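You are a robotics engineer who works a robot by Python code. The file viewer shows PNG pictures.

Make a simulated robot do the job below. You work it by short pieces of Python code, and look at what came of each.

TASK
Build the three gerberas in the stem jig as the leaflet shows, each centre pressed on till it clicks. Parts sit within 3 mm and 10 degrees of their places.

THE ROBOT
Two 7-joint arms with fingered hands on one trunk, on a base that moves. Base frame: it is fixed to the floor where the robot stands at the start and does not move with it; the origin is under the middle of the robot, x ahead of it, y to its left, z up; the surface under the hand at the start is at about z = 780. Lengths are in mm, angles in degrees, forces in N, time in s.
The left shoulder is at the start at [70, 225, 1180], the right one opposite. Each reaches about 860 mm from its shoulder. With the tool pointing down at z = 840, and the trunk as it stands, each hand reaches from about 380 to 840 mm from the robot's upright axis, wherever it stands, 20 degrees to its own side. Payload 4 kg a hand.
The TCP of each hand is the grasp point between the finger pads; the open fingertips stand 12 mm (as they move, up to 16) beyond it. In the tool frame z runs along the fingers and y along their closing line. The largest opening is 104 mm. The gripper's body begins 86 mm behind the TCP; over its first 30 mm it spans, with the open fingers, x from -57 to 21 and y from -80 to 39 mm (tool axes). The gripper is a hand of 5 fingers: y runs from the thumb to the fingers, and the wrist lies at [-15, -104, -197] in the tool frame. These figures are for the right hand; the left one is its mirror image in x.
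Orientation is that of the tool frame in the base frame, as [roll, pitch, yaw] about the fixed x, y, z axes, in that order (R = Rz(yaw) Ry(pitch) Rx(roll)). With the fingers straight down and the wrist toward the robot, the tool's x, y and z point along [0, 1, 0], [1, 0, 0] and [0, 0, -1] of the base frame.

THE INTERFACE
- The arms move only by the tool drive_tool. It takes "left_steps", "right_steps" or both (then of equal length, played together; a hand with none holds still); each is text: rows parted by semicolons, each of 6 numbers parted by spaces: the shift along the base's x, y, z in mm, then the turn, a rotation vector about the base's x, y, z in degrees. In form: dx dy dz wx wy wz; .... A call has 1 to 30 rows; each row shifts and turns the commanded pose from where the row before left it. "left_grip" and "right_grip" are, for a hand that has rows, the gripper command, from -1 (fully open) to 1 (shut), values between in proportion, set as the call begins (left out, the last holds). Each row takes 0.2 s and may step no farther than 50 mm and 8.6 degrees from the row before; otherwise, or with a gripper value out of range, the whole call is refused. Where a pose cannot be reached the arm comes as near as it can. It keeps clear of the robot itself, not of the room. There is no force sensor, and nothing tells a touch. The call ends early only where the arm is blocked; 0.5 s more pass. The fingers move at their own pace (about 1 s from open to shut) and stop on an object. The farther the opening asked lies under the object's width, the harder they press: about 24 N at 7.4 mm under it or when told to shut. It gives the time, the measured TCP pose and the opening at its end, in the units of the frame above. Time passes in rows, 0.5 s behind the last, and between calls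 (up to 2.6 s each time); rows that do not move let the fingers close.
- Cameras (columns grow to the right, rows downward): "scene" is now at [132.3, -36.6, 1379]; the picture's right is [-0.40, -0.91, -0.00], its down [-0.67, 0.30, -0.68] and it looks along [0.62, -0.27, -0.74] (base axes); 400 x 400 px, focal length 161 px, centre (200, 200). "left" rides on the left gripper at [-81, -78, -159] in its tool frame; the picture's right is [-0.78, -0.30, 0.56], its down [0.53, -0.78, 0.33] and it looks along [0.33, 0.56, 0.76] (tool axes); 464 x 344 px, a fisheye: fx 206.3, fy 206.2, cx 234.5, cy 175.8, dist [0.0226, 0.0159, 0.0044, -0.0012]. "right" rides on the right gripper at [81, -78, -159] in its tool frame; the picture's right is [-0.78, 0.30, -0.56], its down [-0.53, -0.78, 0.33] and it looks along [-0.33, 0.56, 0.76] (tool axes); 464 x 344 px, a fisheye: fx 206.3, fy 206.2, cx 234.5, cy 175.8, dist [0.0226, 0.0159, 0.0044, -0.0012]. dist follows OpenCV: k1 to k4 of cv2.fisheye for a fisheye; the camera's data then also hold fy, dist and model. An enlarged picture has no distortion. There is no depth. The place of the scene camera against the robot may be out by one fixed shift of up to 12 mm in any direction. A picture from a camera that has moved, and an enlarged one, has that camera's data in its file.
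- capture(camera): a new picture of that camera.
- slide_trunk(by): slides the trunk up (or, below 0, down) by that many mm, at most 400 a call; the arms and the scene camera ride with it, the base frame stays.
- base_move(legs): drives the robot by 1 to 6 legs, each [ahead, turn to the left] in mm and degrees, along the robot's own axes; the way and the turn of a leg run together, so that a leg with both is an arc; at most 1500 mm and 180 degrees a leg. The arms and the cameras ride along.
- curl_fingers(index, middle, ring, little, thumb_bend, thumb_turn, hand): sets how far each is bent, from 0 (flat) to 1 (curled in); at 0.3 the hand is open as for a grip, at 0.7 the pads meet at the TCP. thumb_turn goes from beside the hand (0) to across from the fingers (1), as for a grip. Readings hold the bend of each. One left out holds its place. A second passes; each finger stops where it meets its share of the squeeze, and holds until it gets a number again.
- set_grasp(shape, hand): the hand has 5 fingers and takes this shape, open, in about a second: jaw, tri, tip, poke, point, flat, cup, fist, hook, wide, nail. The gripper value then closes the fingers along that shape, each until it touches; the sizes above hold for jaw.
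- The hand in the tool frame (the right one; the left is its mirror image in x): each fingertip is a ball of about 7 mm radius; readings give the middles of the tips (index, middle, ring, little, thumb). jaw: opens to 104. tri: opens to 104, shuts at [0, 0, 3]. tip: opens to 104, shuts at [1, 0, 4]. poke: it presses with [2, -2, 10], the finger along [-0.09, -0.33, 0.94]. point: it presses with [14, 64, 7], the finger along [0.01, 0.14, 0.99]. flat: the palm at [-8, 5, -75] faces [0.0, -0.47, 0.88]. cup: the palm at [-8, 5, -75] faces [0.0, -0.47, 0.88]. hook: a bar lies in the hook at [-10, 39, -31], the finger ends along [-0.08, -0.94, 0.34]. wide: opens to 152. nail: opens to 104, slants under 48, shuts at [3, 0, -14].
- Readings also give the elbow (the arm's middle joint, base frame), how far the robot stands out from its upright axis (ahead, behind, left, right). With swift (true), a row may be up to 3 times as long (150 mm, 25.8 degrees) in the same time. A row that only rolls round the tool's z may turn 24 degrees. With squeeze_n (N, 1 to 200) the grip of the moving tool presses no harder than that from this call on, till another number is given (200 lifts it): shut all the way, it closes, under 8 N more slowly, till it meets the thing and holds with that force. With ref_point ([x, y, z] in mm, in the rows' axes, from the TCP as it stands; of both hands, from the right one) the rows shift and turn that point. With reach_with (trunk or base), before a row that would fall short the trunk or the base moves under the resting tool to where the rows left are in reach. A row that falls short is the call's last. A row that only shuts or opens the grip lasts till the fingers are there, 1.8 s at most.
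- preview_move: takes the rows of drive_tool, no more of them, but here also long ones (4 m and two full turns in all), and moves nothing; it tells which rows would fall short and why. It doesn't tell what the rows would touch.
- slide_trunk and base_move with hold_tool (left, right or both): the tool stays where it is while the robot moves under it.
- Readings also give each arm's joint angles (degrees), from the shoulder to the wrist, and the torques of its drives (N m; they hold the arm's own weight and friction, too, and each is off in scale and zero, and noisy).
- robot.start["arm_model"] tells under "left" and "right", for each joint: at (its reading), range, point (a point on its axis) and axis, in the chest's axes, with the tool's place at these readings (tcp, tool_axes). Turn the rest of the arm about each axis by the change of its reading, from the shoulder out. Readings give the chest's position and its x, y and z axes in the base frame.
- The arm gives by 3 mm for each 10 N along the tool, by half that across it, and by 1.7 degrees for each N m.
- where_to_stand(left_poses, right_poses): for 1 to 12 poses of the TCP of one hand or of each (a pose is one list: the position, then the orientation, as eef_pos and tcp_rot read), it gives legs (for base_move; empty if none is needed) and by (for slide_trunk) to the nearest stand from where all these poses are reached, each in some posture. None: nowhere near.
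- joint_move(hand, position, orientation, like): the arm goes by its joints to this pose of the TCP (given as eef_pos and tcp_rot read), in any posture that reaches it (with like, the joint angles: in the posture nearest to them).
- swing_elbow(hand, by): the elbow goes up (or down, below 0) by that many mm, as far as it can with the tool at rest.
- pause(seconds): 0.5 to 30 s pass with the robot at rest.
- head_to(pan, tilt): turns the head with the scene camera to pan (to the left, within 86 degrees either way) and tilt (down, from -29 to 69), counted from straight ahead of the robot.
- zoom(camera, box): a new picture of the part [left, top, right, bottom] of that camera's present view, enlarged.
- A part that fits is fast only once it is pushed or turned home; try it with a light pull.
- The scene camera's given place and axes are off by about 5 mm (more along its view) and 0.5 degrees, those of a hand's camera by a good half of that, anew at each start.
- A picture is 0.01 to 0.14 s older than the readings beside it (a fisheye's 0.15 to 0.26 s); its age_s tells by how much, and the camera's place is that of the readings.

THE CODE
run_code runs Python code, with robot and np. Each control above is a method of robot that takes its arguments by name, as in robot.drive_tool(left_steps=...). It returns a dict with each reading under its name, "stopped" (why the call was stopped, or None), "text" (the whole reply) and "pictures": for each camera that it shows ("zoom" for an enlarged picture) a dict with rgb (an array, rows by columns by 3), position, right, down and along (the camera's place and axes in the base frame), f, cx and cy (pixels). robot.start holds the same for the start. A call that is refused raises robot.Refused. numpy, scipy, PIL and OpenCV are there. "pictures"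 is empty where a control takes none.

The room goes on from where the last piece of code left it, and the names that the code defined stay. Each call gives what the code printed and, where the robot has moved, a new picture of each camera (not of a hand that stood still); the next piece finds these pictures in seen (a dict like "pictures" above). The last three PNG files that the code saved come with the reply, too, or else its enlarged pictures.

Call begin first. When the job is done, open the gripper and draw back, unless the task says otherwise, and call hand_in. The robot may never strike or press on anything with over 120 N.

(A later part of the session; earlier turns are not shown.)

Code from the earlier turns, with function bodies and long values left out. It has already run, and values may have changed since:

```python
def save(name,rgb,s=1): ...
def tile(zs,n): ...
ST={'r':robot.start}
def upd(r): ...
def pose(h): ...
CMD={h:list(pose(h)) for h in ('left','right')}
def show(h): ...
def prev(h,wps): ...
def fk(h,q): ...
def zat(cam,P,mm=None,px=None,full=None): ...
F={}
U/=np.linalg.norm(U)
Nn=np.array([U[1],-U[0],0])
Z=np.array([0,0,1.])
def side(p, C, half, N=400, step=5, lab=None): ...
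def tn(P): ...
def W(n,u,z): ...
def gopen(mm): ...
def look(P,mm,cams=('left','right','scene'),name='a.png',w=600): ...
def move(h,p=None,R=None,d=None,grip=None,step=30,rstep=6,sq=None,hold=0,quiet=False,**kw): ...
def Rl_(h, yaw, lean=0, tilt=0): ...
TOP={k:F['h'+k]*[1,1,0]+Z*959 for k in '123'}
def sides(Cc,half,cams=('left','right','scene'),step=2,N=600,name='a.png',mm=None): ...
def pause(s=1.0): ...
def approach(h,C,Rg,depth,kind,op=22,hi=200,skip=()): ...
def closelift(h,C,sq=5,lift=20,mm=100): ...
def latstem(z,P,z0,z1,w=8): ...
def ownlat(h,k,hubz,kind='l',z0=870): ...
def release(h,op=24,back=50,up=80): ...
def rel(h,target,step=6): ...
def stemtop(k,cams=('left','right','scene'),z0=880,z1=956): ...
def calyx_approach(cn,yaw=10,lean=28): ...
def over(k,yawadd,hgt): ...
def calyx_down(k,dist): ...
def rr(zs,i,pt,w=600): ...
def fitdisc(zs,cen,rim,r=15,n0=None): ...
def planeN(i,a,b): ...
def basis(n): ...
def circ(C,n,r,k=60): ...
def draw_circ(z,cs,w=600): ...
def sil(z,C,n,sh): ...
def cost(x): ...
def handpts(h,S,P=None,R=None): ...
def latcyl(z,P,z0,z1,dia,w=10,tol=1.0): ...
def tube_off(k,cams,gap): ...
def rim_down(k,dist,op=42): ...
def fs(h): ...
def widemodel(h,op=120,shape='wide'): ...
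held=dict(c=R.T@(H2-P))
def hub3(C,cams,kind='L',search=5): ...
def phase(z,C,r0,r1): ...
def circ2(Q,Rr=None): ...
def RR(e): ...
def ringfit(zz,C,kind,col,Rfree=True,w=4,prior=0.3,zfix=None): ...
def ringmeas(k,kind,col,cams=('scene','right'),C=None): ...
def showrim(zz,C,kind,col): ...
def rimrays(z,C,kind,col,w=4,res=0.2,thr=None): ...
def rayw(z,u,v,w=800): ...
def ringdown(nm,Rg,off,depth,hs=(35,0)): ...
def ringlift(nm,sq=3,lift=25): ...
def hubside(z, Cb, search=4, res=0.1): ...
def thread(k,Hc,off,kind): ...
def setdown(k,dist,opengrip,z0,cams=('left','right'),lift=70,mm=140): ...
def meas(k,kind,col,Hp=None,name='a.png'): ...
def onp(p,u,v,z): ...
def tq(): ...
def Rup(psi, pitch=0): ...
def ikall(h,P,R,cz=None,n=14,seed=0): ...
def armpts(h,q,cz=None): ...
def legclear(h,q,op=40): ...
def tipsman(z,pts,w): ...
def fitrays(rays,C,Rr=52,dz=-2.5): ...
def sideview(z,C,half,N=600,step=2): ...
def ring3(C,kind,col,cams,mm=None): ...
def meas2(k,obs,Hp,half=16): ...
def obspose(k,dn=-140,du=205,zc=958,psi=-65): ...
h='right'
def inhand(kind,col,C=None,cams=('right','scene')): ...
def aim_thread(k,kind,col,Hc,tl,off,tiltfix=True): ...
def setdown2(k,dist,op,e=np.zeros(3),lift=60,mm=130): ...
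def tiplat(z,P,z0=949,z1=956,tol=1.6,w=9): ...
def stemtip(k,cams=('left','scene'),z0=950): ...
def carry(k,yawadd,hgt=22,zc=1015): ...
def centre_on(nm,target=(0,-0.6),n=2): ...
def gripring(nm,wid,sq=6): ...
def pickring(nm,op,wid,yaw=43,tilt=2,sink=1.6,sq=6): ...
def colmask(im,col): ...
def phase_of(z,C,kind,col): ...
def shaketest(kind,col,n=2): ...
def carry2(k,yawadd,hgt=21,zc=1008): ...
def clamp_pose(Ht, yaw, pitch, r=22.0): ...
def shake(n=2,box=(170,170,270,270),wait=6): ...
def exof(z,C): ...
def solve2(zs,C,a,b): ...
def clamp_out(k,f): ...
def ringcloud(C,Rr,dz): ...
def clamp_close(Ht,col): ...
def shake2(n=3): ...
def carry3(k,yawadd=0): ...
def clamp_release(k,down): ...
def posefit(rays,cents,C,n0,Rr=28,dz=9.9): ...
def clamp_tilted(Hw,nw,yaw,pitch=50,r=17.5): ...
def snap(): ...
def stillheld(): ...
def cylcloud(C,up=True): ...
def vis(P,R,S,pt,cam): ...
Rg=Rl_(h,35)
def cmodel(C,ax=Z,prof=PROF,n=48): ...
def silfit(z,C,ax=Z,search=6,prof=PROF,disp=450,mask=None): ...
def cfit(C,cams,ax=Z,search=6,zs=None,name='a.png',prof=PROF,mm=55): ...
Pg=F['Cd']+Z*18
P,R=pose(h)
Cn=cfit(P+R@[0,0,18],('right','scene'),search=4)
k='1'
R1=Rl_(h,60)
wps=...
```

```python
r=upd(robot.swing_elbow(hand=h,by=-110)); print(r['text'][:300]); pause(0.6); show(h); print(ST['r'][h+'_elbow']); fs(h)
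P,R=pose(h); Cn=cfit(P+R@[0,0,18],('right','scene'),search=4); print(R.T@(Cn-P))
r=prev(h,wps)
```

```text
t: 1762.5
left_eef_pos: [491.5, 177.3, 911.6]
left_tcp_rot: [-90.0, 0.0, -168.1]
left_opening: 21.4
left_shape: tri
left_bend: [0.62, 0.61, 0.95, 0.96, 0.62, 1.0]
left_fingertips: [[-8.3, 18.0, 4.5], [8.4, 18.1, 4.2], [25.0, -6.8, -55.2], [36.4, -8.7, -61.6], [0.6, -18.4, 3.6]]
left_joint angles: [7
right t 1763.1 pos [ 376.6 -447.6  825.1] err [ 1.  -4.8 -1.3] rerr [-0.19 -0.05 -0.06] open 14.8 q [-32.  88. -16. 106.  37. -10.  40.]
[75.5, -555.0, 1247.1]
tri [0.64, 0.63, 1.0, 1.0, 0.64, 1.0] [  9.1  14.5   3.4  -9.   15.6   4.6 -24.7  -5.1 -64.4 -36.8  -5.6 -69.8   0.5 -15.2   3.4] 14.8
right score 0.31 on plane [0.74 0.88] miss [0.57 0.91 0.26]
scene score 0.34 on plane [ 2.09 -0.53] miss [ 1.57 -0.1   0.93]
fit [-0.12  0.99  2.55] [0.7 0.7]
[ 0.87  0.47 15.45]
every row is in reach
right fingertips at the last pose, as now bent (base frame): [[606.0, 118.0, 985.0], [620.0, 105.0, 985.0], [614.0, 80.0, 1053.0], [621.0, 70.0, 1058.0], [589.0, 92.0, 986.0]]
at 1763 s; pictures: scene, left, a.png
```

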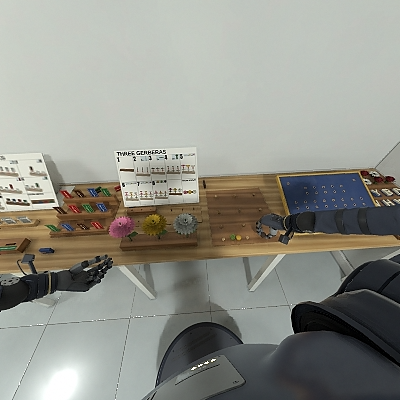

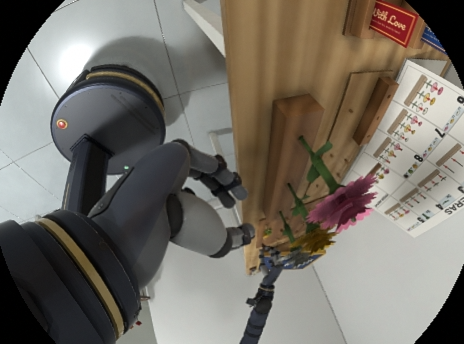

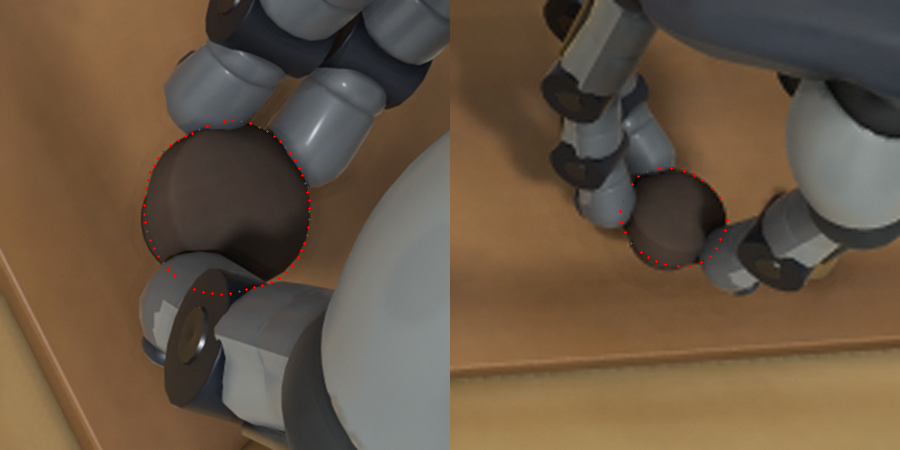

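```python
def stillheld(gmin=24):
    tp=np.array(ST['r'][h+'_fingertips']); g=tp[:2,1].mean()-tp[4,1]
    if g<gmin: fs(h); raise RuntimeError('lost?')
for p1,R1_ in wps[:4]:
    move(h,p1,R1_,step=16,rstep=3); stillheld()
pause(0.5); fs(h); print(ST['r']['chest position'])
zs=sides(TOP[k]+Z*14,36,N=600,step=4,cams=('left','right','scene'))
```

```text
right t 1764.7 pos [ 435.8 -451.2  898.8] err [ 2.98 -4.92 -1.2 ] rerr [-0.32  0.02  0.04] open 14.8 q [-32. 100.  -8. 106.  70. -12.  20.]
right t 1767.7 pos [ 531.2 -303.5 1009.6] err [ 2.3  -3.06 -0.4 ] rerr [-0.13  0.27 -0.36] open 14.8 q [-45. 125.  20. 110.  86. -19.  27.]
right t 1770.8 pos [ 561.5 -101.5 1013.4] err [ 1.3  -2.61 -1.6 ] rerr [-0.25 -0.17  0.04] open 14.9 q [-65. 147.  46. 105.  71. -27.  51.]
['right hand out of reach, approached as far as the arm can: row 1 (row 1: joint 1, 2 at its end (1 is at the shoulder); short by 8.0 mm and 0.0 degrees)']
right t 1771.9 pos [ 563.6  -96.8 1015. ] err [0. 0. 0.] rerr [0. 0. 0.] open 14.9 q [-66. 147.  48. 105.  72. -29.  50.]
Traceback (most recent call last):
  File "code273", line 5, in <module>
    move(h,p1,R1_,step=16,rstep=3); stillheld()
    ~~~~^^^^^^^^^^^^^^^^^^^^^^^^^^
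  File "code33", line 15, in move
    print(bad); pause(0.5); sync(h); OFF[h]=np.zeros(3); show(h); raise RuntimeError('stopped')
                                                                  ^^^^^^^^^^^^^^^^^^^^^^^^^^^^^
RuntimeError: stopped
at 1772 s; pictures: scene, right, left
```

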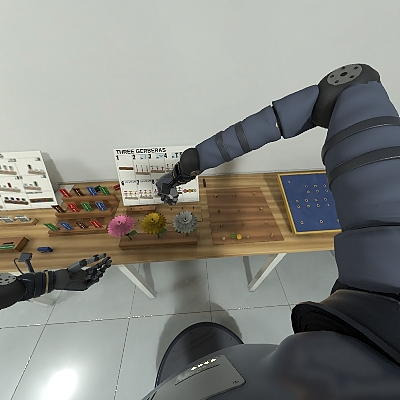

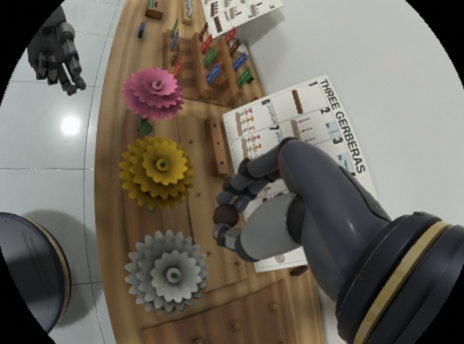

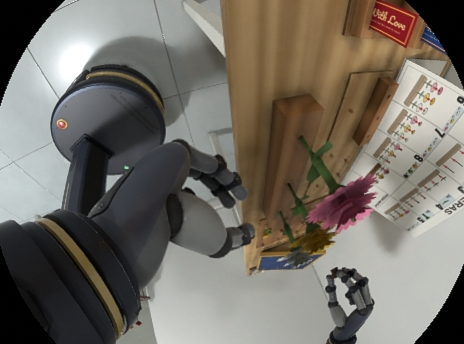

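```python
fs(h)
move(h,W(600,-100,1010),Rl_(h,45),step=16,rstep=3); stillheld()
move(h,W(570,-260,900),Rl_(h,32),step=16,rstep=3); stillheld()
move(h,W(580,-250,880),Rl_(h,25,0,25),step=8,rstep=3); stillheld(); print(ST['r'][h+'_elbow'])
move(h,W(590,-240,880),Rl_(h,25,0,48),step=8,rstep=3); stillheld(); print(ST['r'][h+'_elbow'],ST['r']['chest position'])
pause(0.5); fs(h)
```

```text
tri [0.64, 0.63, 1.0, 1.0, 0.64, 1.0] [  9.1  14.5   3.4  -9.   15.6   4.6 -24.7  -5.1 -64.4 -36.8  -5.6 -69.8   0.5 -15.2   3.4] 14.9
right t 1774.9 pos [ 526.1 -299.5 1009. ] err [-2.8   0.94 -1.  ] rerr [0.05 0.13 0.14] open 14.9 q [-50. 119.  30. 111.  82. -26.  26.]
right t 1778.0 pos [ 442.8 -439.7  899.6] err [-2.85  0.63 -0.4 ] rerr [0.29 0.06 0.04] open 14.9 q [-46.  89.  17. 109.  68. -27.  17.]
right t 1780.1 pos [ 455.6 -434.5  879.2] err [-2.89 -0.11 -0.8 ] rerr [-0.01  0.1   0.04] open 14.9 q [-36.  59.  11. 110.  28. -14.  30.]
[-12.7, -509.6, 1110.3]
right t 1782.1 pos [ 468.9 -427.2  878.7] err [-2.42  1.24 -1.3 ] rerr [0.29 0.13 0.04] open 14.9 q [-31.  42.  10. 100.  20.  13.  22.]
[-38.7, -450.7, 1037.9] [0.3, 0.2, 1255.9]
tri [0.64, 0.63, 1.0, 1.0, 0.64, 1.0] [  9.1  14.5   3.4  -9.   15.6   4.6 -24.7  -5.1 -64.4 -36.8  -5.6 -69.8   0.5 -15.2   3.4] 14.9
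at 1783 s; pictures: scene, right, left
```

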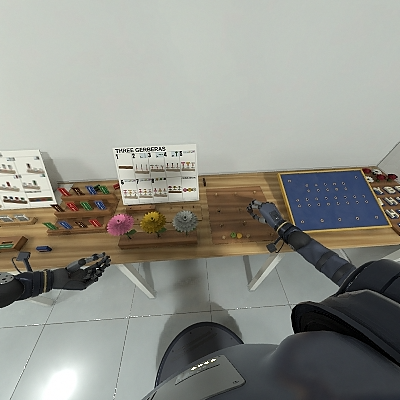

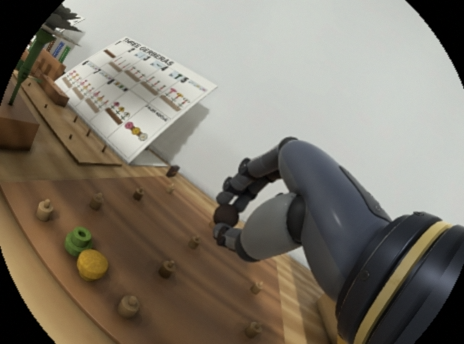

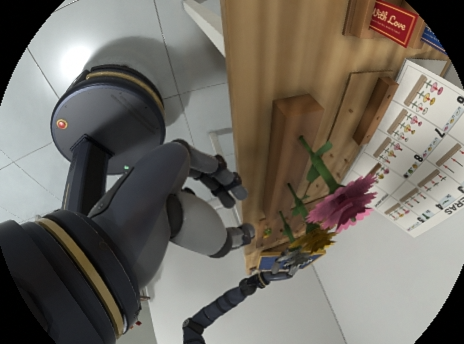

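```python
wps=[(W(620,-120,980),Rl_(h,25,0,48)),(W(600,-50,1015),Rl_(h,25,0,48)),(W(560,200,1020),Rl_(h,35,0,35)),(W(545,290,1015),Rl_(h,50,0,10)),(TOP[k]*[1,1,0]+Z*1005,Rl_(h,60))]
r=prev(h,wps)
for p1,R1_ in wps:
    move(h,p1,R1_,step=16,rstep=3); stillheld()
pause(0.5); fs(h); print(ST['r']['chest position'])
zs=sides(TOP[k]+Z*14,36,N=600,step=4,cams=('left','right','scene'))
```

```text
every row is in reach
right fingertips at the last pose, as now bent (base frame): [[603.0, 122.0, 1001.0], [616.0, 109.0, 1000.0], [611.0, 83.0, 1068.0], [617.0, 74.0, 1073.0], [586.0, 96.0, 1002.0]]
right t 1785.0 pos [ 539.7 -325.8  979.3] err [-1.09  0.3  -0.7 ] rerr [0.38 0.23 0.14] open 14.9 q [-14.  33.   6. 118.  16. -18.  19.]
right t 1786.7 pos [ 543.4 -254.8 1016. ] err [-2.71 -1.31  1.  ] rerr [0.38 0.23 0.24] open 14.9 q [ -8.  23.   0. 126.   7. -32.  17.]
right t 1790.5 pos [ 590.3   -6.2 1020.4] err [-4.32 -1.19  0.4 ] rerr [ 0.07  0.12 -0.16] open 14.9 q [ 27.  12. -41. 112. -10. -62.  36.]
right t 1793.0 pos [ 609.3   84.  1014.2] err [-2.22 -0.66 -0.8 ] rerr [-0.1   0.17 -0.06] open 14.9 q [ 52.   4. -49.  88.  23. -75.  26.]
right t 1794.4 pos [ 597.8  105.8 1004.4] err [-2.11 -0.1  -0.6 ] rerr [-0.    0.    0.04] open 14.9 q [ 57.  -1. -50.  78.  34. -79.  15.]
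tri [0.64, 0.63, 1.0, 1.0, 0.64, 1.0] [  9.1  14.5   3.4  -9.   15.6   4.6 -24.7  -5.1 -64.4 -36.8  -5.6 -69.8   0.5 -15.2   3.4] 14.9
[0.5, -0.0, 1256.4]
left ex [-0.83 -0.56] elev 4 dist 254
right ex [ 0.25 -0.97] elev 60 dist 219
scene ex [ 0.61 -0.79] elev 45 dist 680
at 1795 s; pictures: scene, right, left, a.png
```

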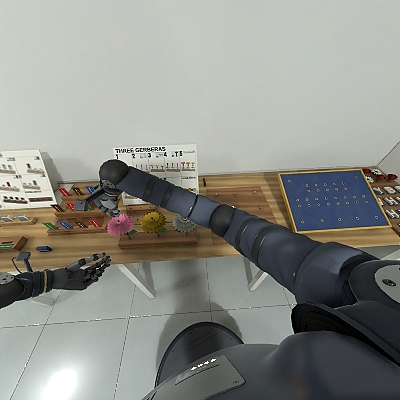

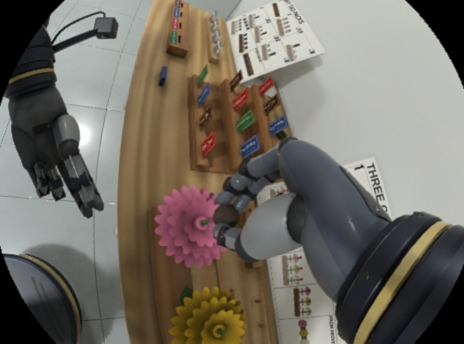

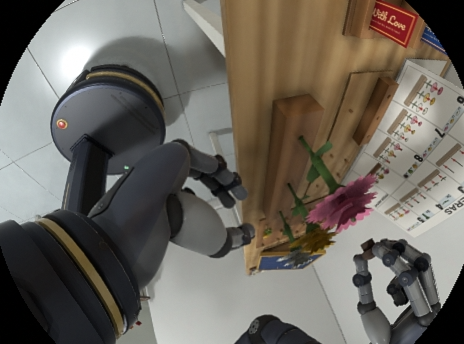

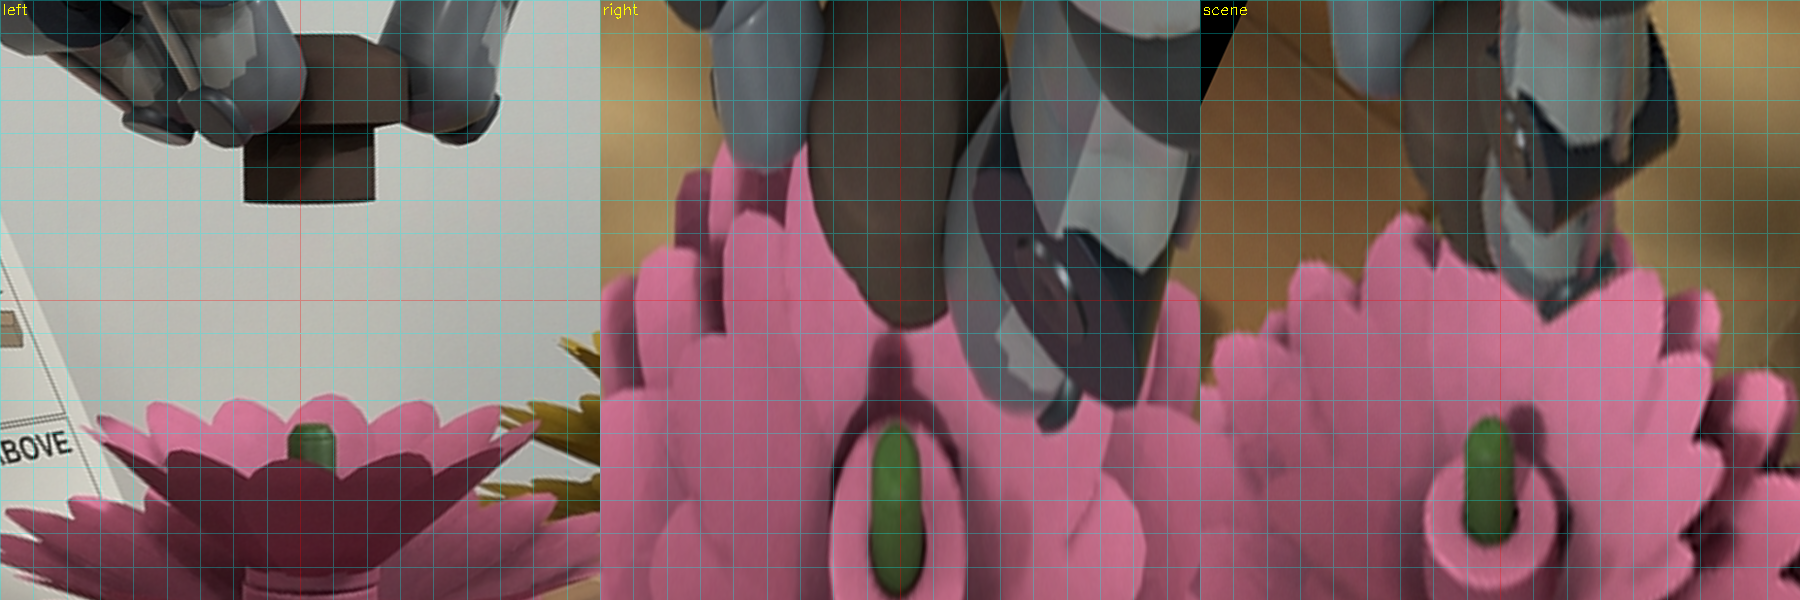

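```python
off=solve2(zs,TOP[k],-0.25,1.5); print(tn(off))
move(h,d=-off-Z*11,step=3,quiet=True); pause(0.7); show(h)
zs2=sides(TOP[k]+Z*12,20,N=600,step=1,cams=('left','right','scene'),name='b.png',mm=50)
```

```text
[ 1.15 -1.25  0.  ]
right t 1796.7 pos [596.9 106.2 994.2] err [-2.36 -1.27  0.2 ] rerr [ 0.06 -0.08 -0.06] open 14.9 q [ 56.  -1. -50.  77.  34. -77.  15.]
left ex [-0.83 -0.56] elev 5 dist 254
right ex [ 0.24 -0.97] elev 59 dist 210
scene ex [ 0.61 -0.79] elev 45 dist 681
at 1797 s; pictures: scene, right, left, b.png
```

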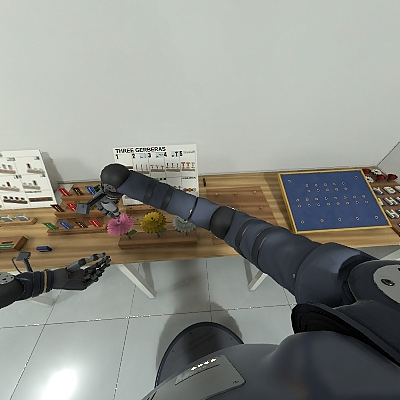

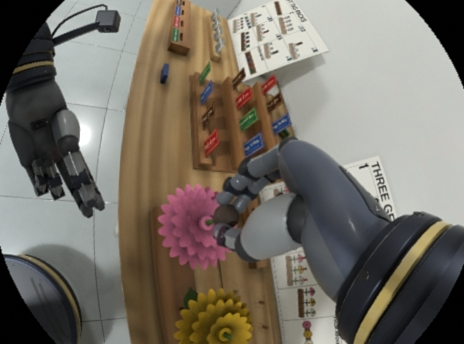

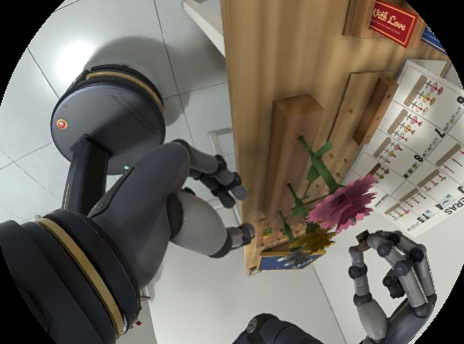

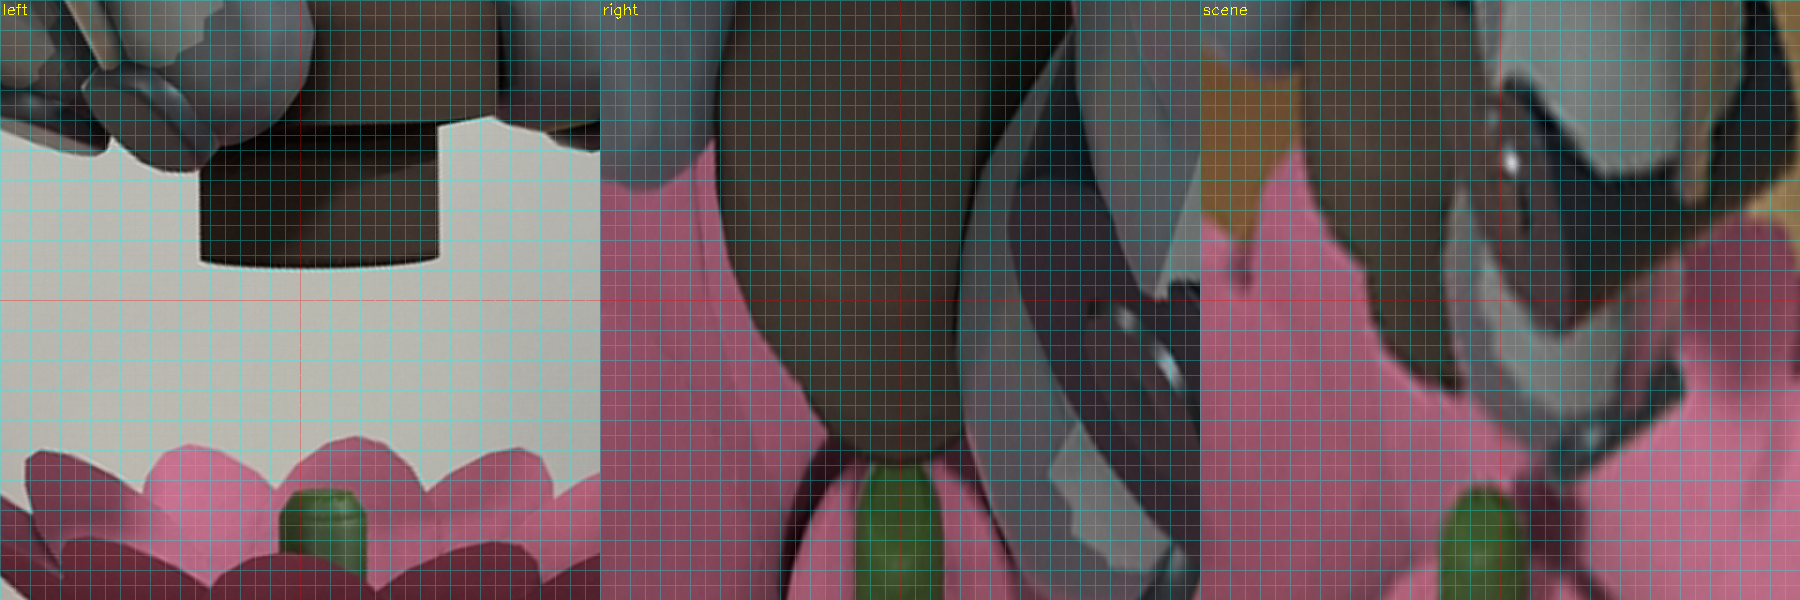

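```python
Pa=pose(h)[0].copy(); tq()
move(h,d=-Z*12.5,step=2,quiet=True); pause(0.7); show(h); print(tn(pose(h)[0]-Pa)); tq()
zs2=sides(TOP[k]+Z*6,20,N=600,step=1,cams=('left','right','scene'),name='b.png',mm=50)
```

```text
[14.95 -2.7   3.08  7.29 -0.13  0.8   0.06] [596.9 106.2 994.2] [  9.1  14.5   3.4   0.5 -15.2   3.4]
right t 1799.1 pos [597.5 106.9 980.6] err [-1.76 -0.57 -0.9 ] rerr [ 0.06 -0.08 -0.06] open 14.9 q [ 55.  -1. -51.  77.  33. -76.  14.]
[  0.32   0.86 -13.6 ]
[14.62 -2.81  3.18  7.51 -0.1   0.75  0.07] [597.5 106.9 980.6] [  9.1  14.5   3.4   0.5 -15.2   3.4]
left ex [-0.83 -0.56] elev 6 dist 255
right ex [ 0.25 -0.97] elev 58 dist 205
scene ex [ 0.61 -0.79] elev 45 dist 685
at 1799 s; pictures: scene, right, left, b.png
```

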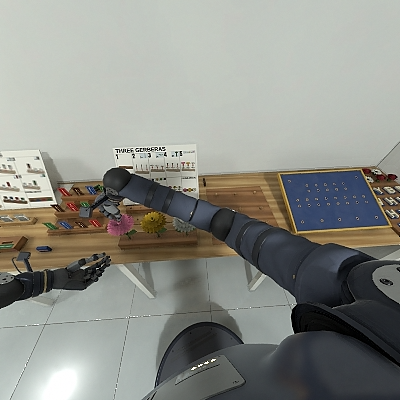

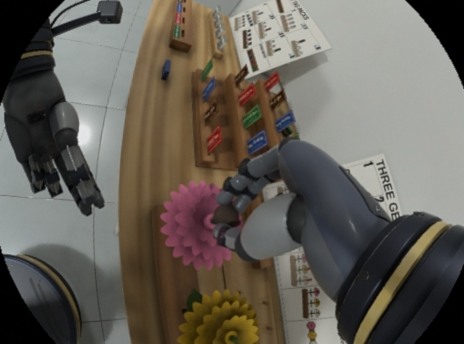

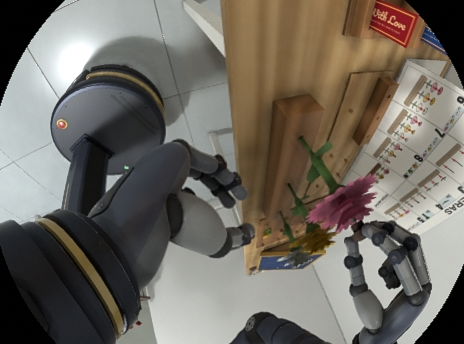

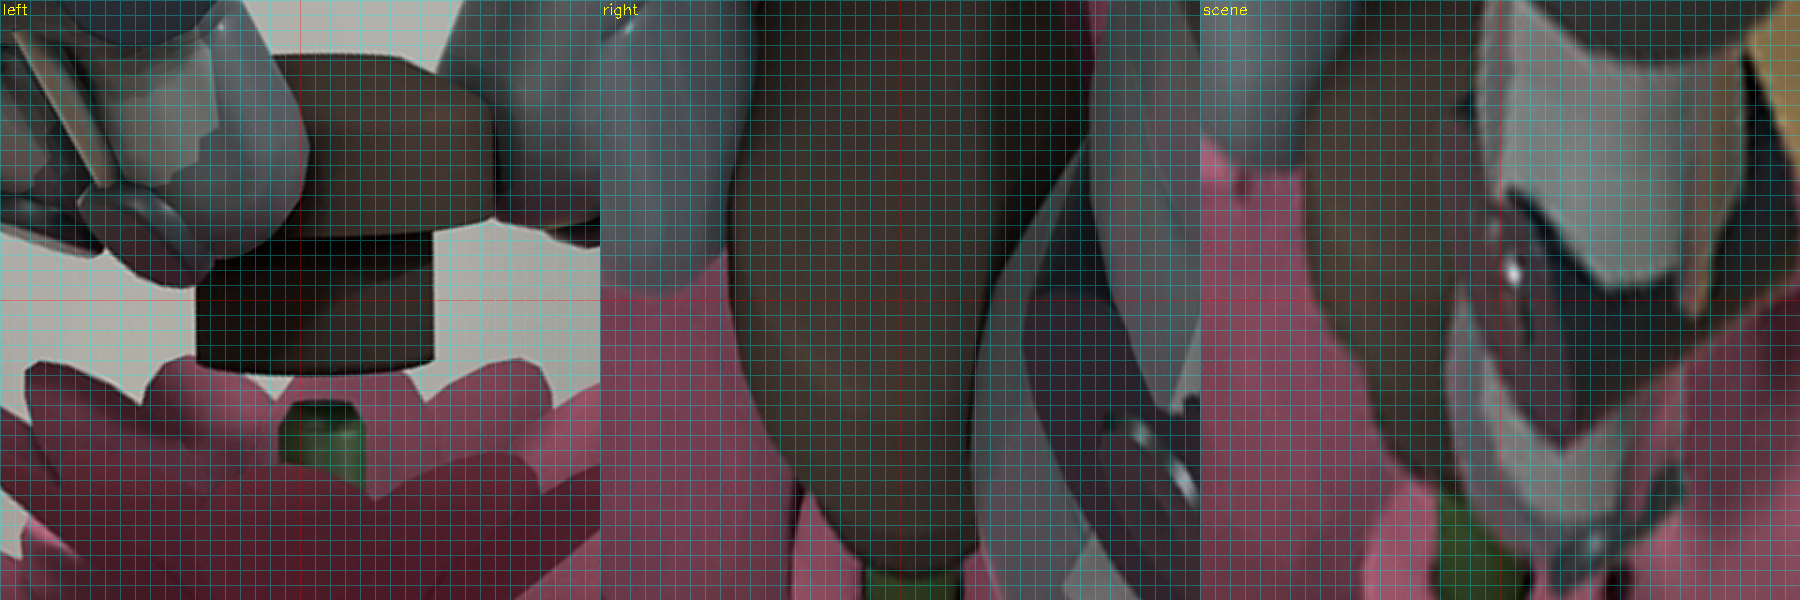

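```python
off=solve2(zs2,TOP[k],-0.4,0.0)
ims=[]
def lside(k,dz=4,half=20,N=450):
    z=zat('left',TOP[k]+Z*dz,mm=half*2.5); return side(z,TOP[k]+Z*dz,half,N,2)[0]
for d in (-off-Z*5,-Z*2,-Z*2):
    move(h,d=d,step=1,quiet=True); pause(0.6); tq(); ims.append(lside(k,N=600))
save('a.png',tile(ims,3))
```

```text
[14.59 -2.99  3.29  7.6  -0.08  0.79  0.04] [597.2 106.7 975.5] [  9.1  14.5   3.4   0.5 -15.2   3.4]
[14.55 -3.04  3.09  7.72 -0.1   0.79  0.09] [597.3 106.9 973.5] [  9.1  14.5   3.4   0.5 -15.2   3.4]
[14.64 -2.92  3.1   7.64 -0.09  0.8   0.08] [597.5 108.  972.3] [  9.1  14.5   3.4   0.5 -15.2   3.4]
at 1804 s; pictures: scene, right, a.png
```

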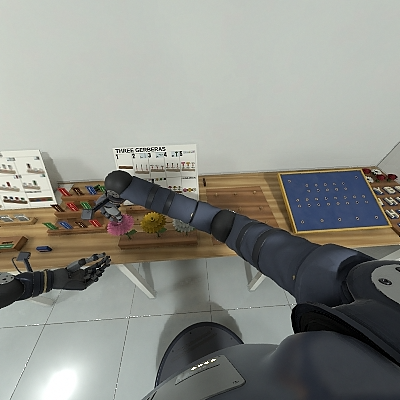

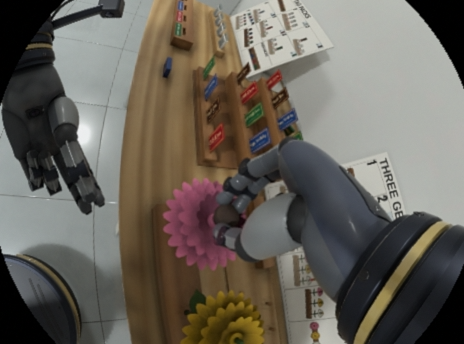

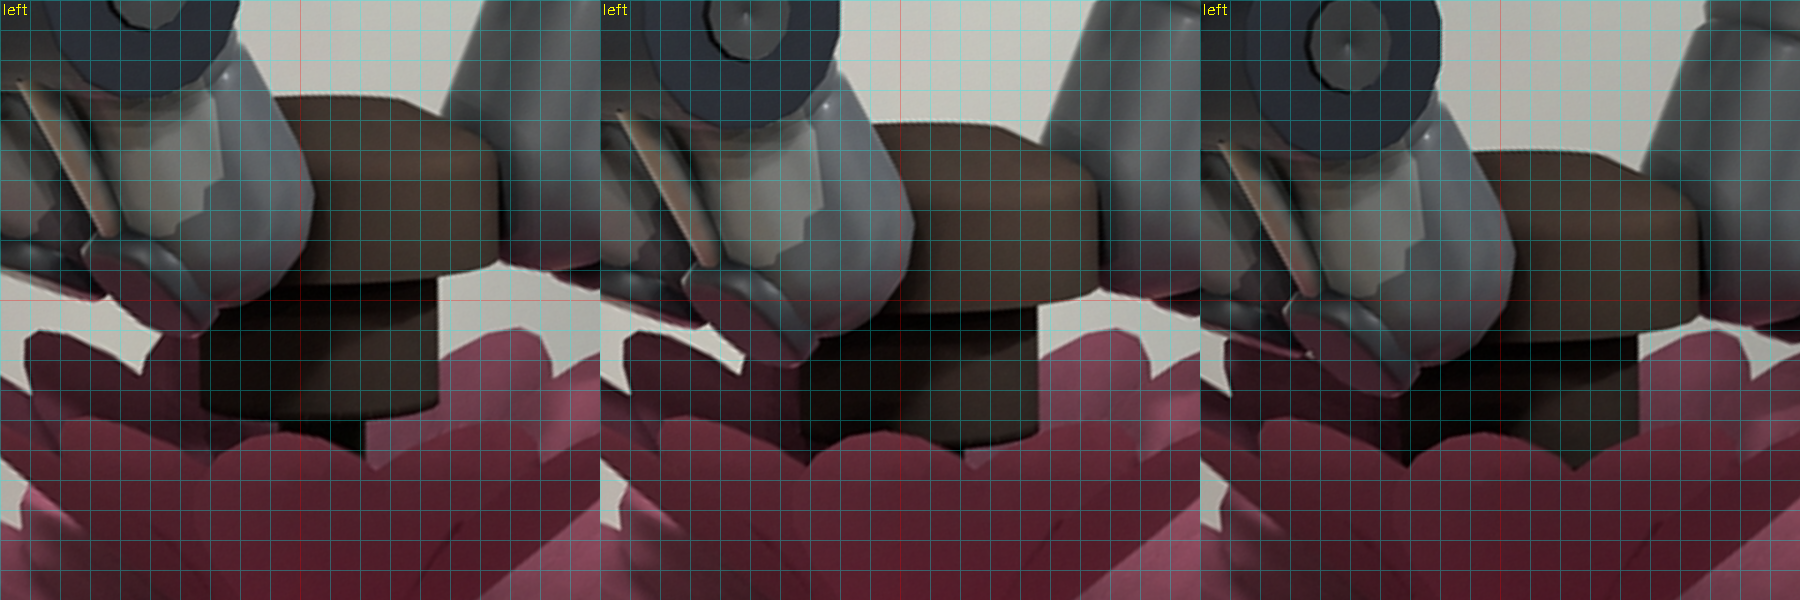

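```python
ims=[]
for d in (-Z*1,-Z*1,-Z*1):
    move(h,d=d,step=1,quiet=True); pause(0.6); tq(); ims.append(lside(k,N=600))
save('a.png',tile(ims,3))
```

```text
[14.86 -3.11  3.31  7.51 -0.08  0.81  0.03] [595.3 106.8 970.8] [  9.1  14.5   3.4   0.5 -15.2   3.4]
[14.64 -2.95  2.9   7.67 -0.09  0.77  0.1 ] [595.5 107.1 970. ] [  9.1  14.5   3.4   0.5 -15.2   3.4]
[13.53 -2.42  2.75  7.19 -0.08  0.69  0.05] [595.7 106.9 968.4] [  9.1  14.5   3.4   0.5 -15.2   3.4]
at 1807 s; pictures: scene, right, left, a.png
```

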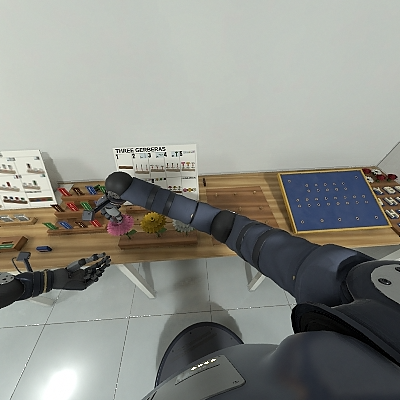

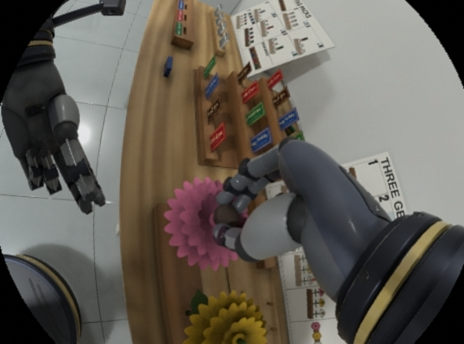

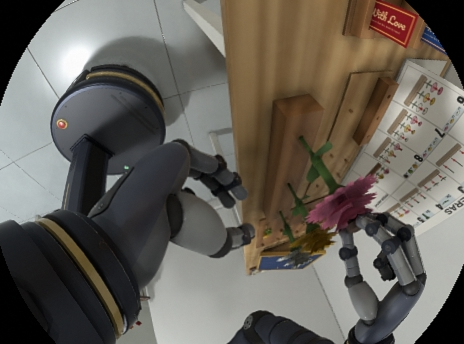

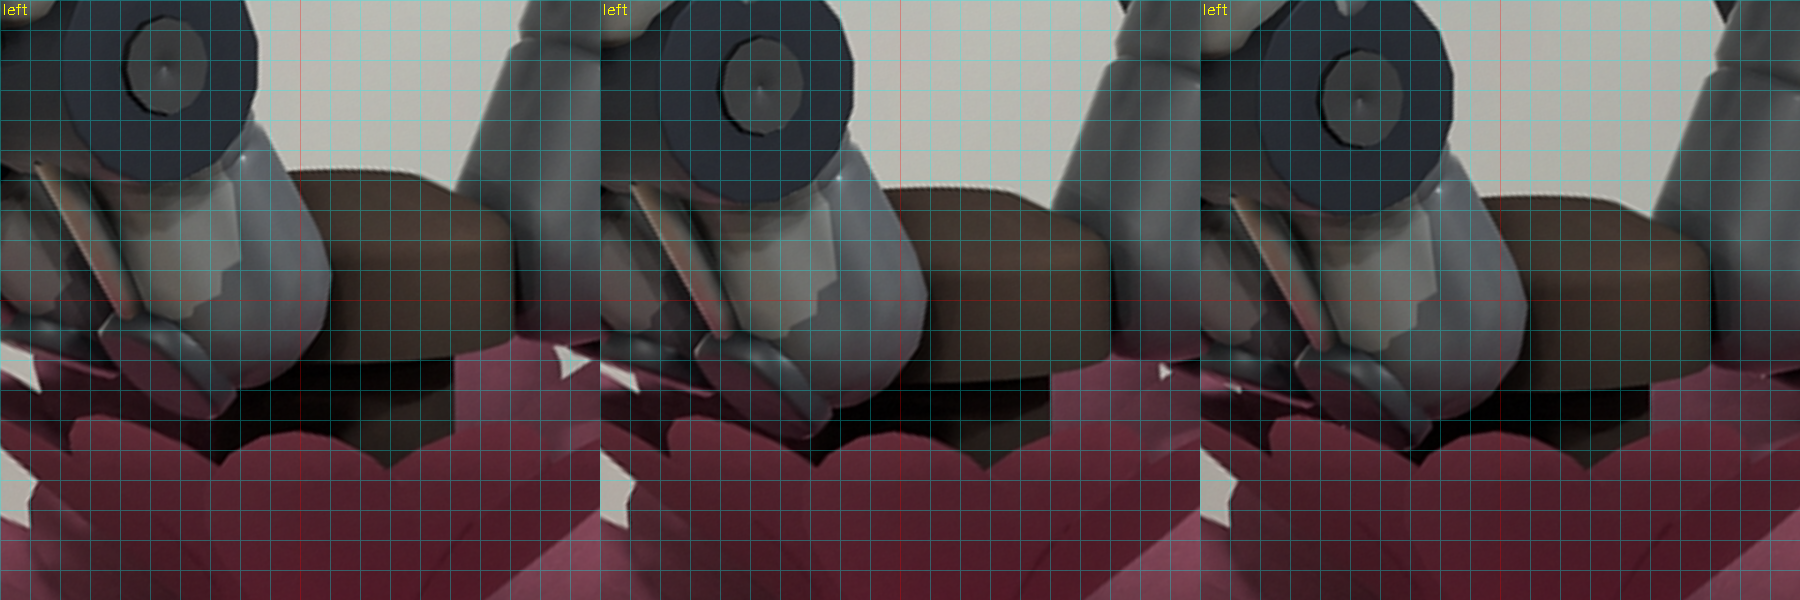

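```python
move(h,d=Z*1,step=1,quiet=True)
move(h,d=Z*1.5,grip=gopen(28),step=0.5,hold=2,quiet=True); pause(0.4); fs(h)
move(h,d=Z*10,step=3,quiet=True); move(h,d=Z*35,step=10,quiet=True); pause(0.7)
zs2=sides(TOP[k]+Z*0,20,N=600,step=1,cams=('left','right','scene'),name='b.png',mm=50)
zs=look(TOP[k],110,name='a.png')
```

```text
tri [0.59, 0.6, 0.95, 0.96, 0.59, 1.0] [  9.2  21.    3.3  -9.1  21.4   4.2 -24.6  -7.1 -56.4 -36.9  -9.  -62.7  -0.6 -21.8   3.2] 27.5
left ex [-0.83 -0.56] elev 7 dist 255
right ex [ 0.25 -0.97] elev 63 dist 240
scene ex [ 0.61 -0.79] elev 46 dist 690
at 1813 s; pictures: scene, right, left, b.png, a.png
```

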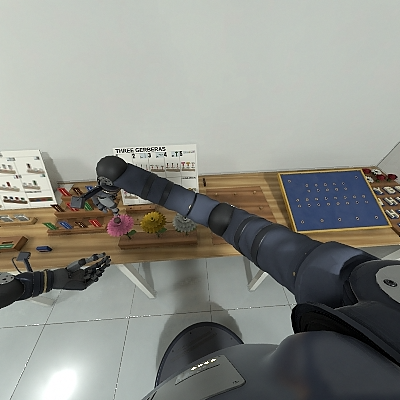

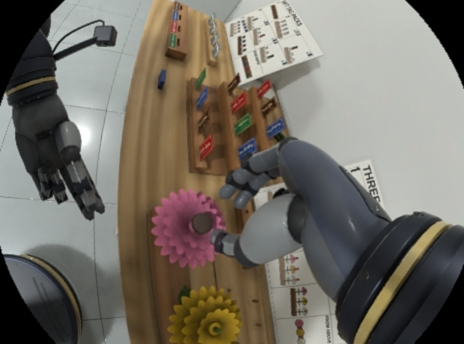

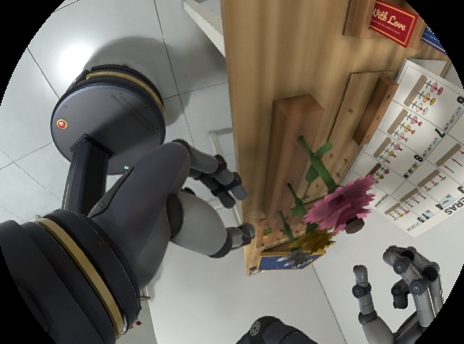

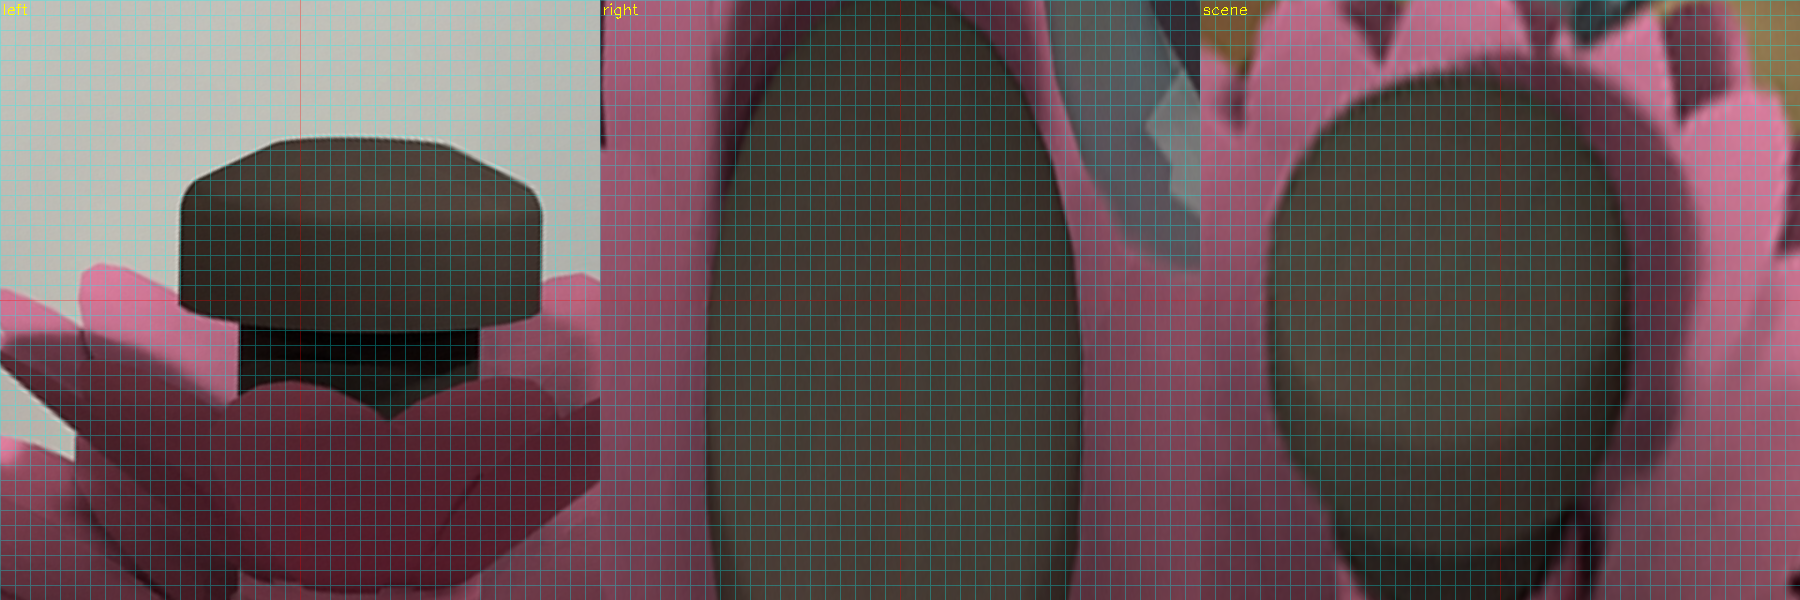

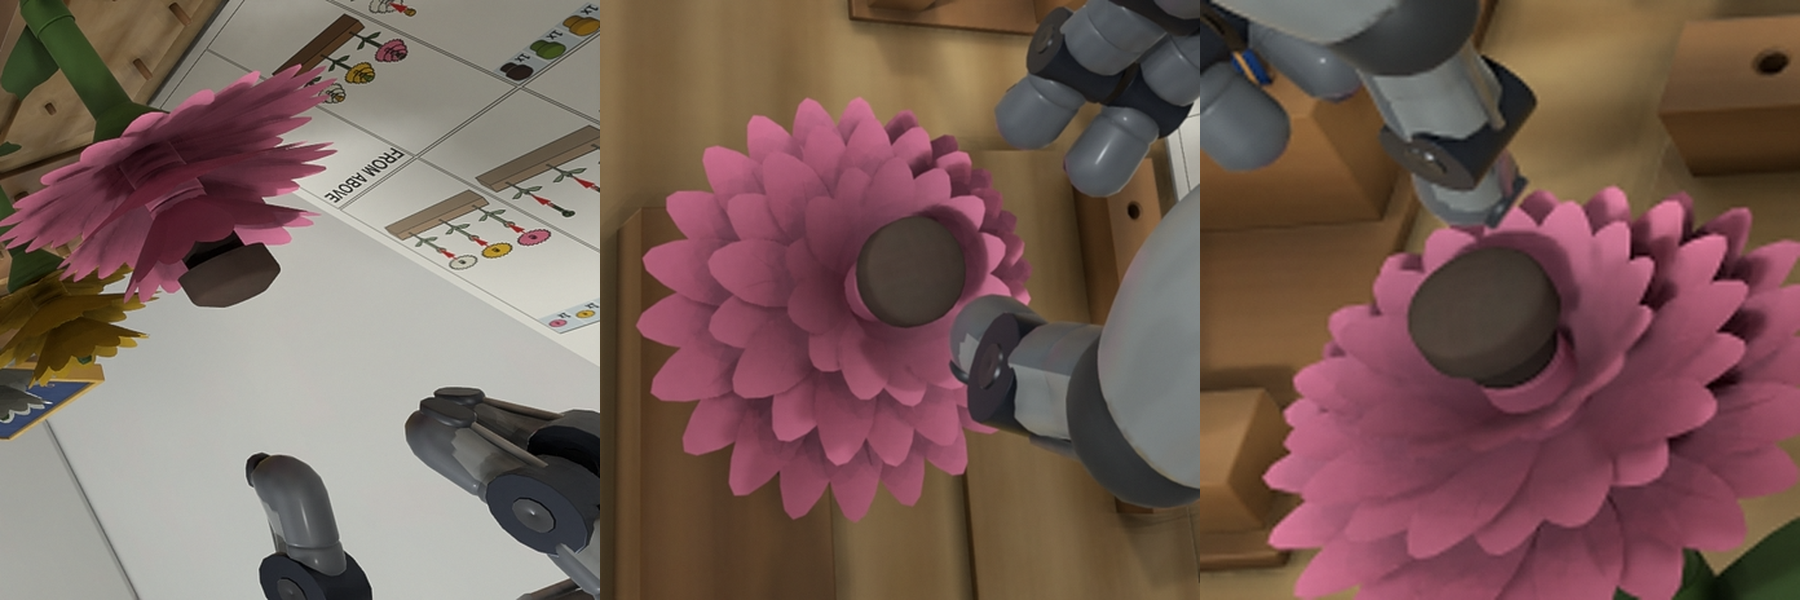

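```python
r=upd(robot.set_grasp(shape='poke',hand=h)); pause(0.5); fs(h)
CT={}; CT[k]=TOP[k]*[1,1,0]-4.5*Nn-0.4*U+Z*970
Rp=Rl_(h,60,0,17)
tp=np.array(ST['r'][h+'_fingertips'])[0]; print(tp, Rp@np.array([-0.09,-0.33,0.94]))
move(h,CT[k]+Z*(7+25)-Rp@tp,Rp,step=6,rstep=3); pause(0.4)
rel(h,CT[k]+Z*(7+6)-Rp@tp,step=4); fs(h)
zs2=sides(CT[k],20,N=600,step=1,cams=('left','right','scene'),name='b.png',mm=50)
```

```text
poke [0.71, 0.93, 0.95, 0.96, 1.0, 1.0] [  2.    1.4   2.2  -9.   -3.6 -46.1 -25.1  -6.7 -54.6 -36.4  -8.7 -62.5   7.3  -3.1 -40.8] 0.0
[2.  1.4 2.2] [ 0.03 -0.1  -1.  ]
right t 1817.0 pos [ 591.9  104.1 1002.6] err [-3.41 -0.17 -1.09] rerr [0.29 0.12 0.04] open 0.0 q [ 47.   6. -50.  92.  26. -64.  19.]
right miss [ 0.88 -0.39  0.21]
poke [0.71, 0.93, 0.95, 0.96, 1.0, 1.0] [  1.7   0.1   3.1  -9.   -3.6 -46.1 -25.3  -8.  -55.  -36.4  -8.7 -62.5   5.9  -3.8 -41.3] 0.0
left ex [-0.83 -0.55] elev 5 dist 252
right ex [ 0.47 -0.88] elev 46 dist 201
scene ex [ 0.62 -0.79] elev 45 dist 679
at 1819 s; pictures: scene, right, left, b.png
```

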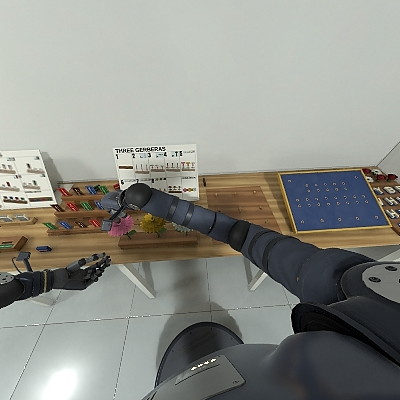

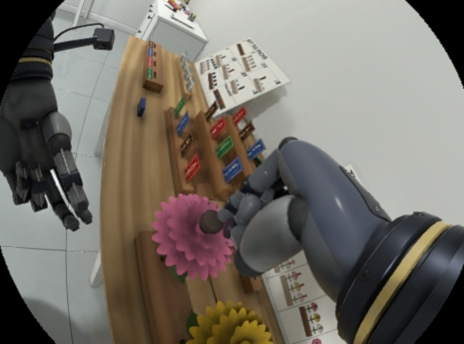

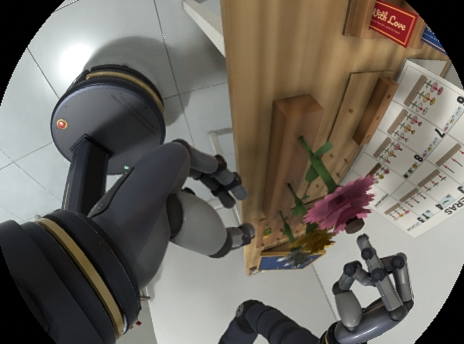

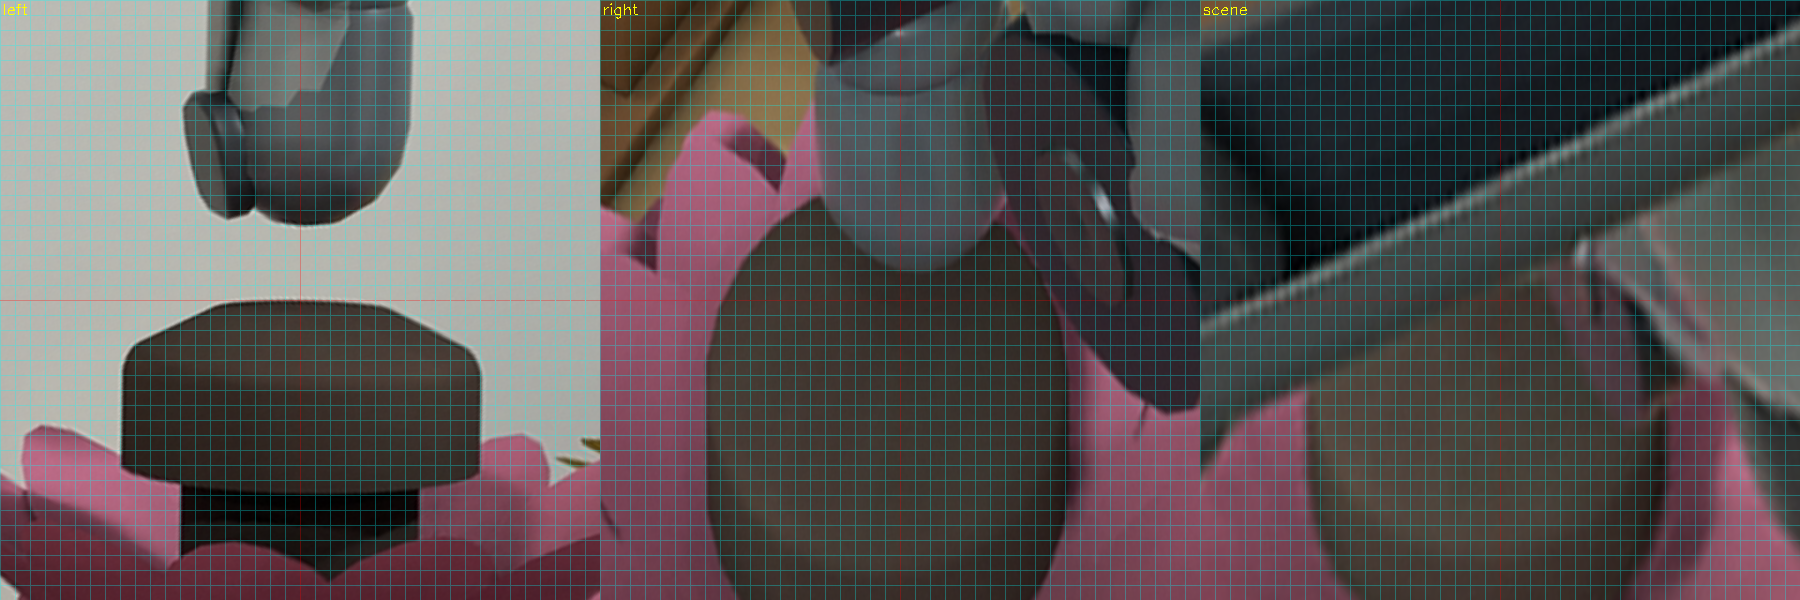

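```python
def Jp(hh=None):
    hh=hh or h; q=np.array(ST['r'][hh+'_joint angles'],float); J=[]
    for i in range(7):
        d=np.zeros(7); d[i]=0.5; J.append((fk(hh,q+d)[0]-fk(hh,q-d)[0])/np.radians(1)/1000)
    return np.array(J)
def taus(): return np.array(ST['r'][h+'_joint torques'],float)
def force(t0):
    J=Jp(); w=np.array([.25,.25,.2,.2,.04,.04,.04]); Fv=np.linalg.lstsq(J/w[:,None],-(taus()-t0)/w,rcond=None)[0]; return tn(Fv)
def headz(k,C):
    # height of the head's lower right/left corners and of the small ring's near rim, from the left camera
    z=zat('left',C,mm=50); return side(z,C,20,450,2)[0]
off=solve2(zs2,CT[k],0.3,2.0); print(tn(off))
move(h,d=-off-Z*2.5,step=1,quiet=True); pause(0.6); t0=taus(); z0=CMD[h][0][2]
ims=[headz(k,CT[k]-Z*8)]
for d in (2.5,1.5,1.5):
    move(h,d=-Z*d,step=1,quiet=True); pause(0.5); print('cmd %.1f'%(CMD[h][0][2]-z0),'pos',pose(h)[0],'F',force(t0),np.array(ST['r'][h+'_fingertips'])[0]); ims.append(headz(k,CT[k]-Z*8))
save('a.png',tile(ims,4))
```

```text
[ 0.84 -1.82  0.  ]
cmd -2.5 pos [595.6 105.2 981.4] F [ 0.21  0.08 -0.09] [1.7 0.1 3.1]
cmd -4.0 pos [596.6 105.7 980. ] F [ 0.04 -0.29  0.37] [1.7 0.1 3.1]
cmd -5.5 pos [594.8 105.4 978.8] F [-0.08 -0.82  3.36] [1.4 2.  4.5]
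at 1825 s; pictures: scene, right, left, a.png
```

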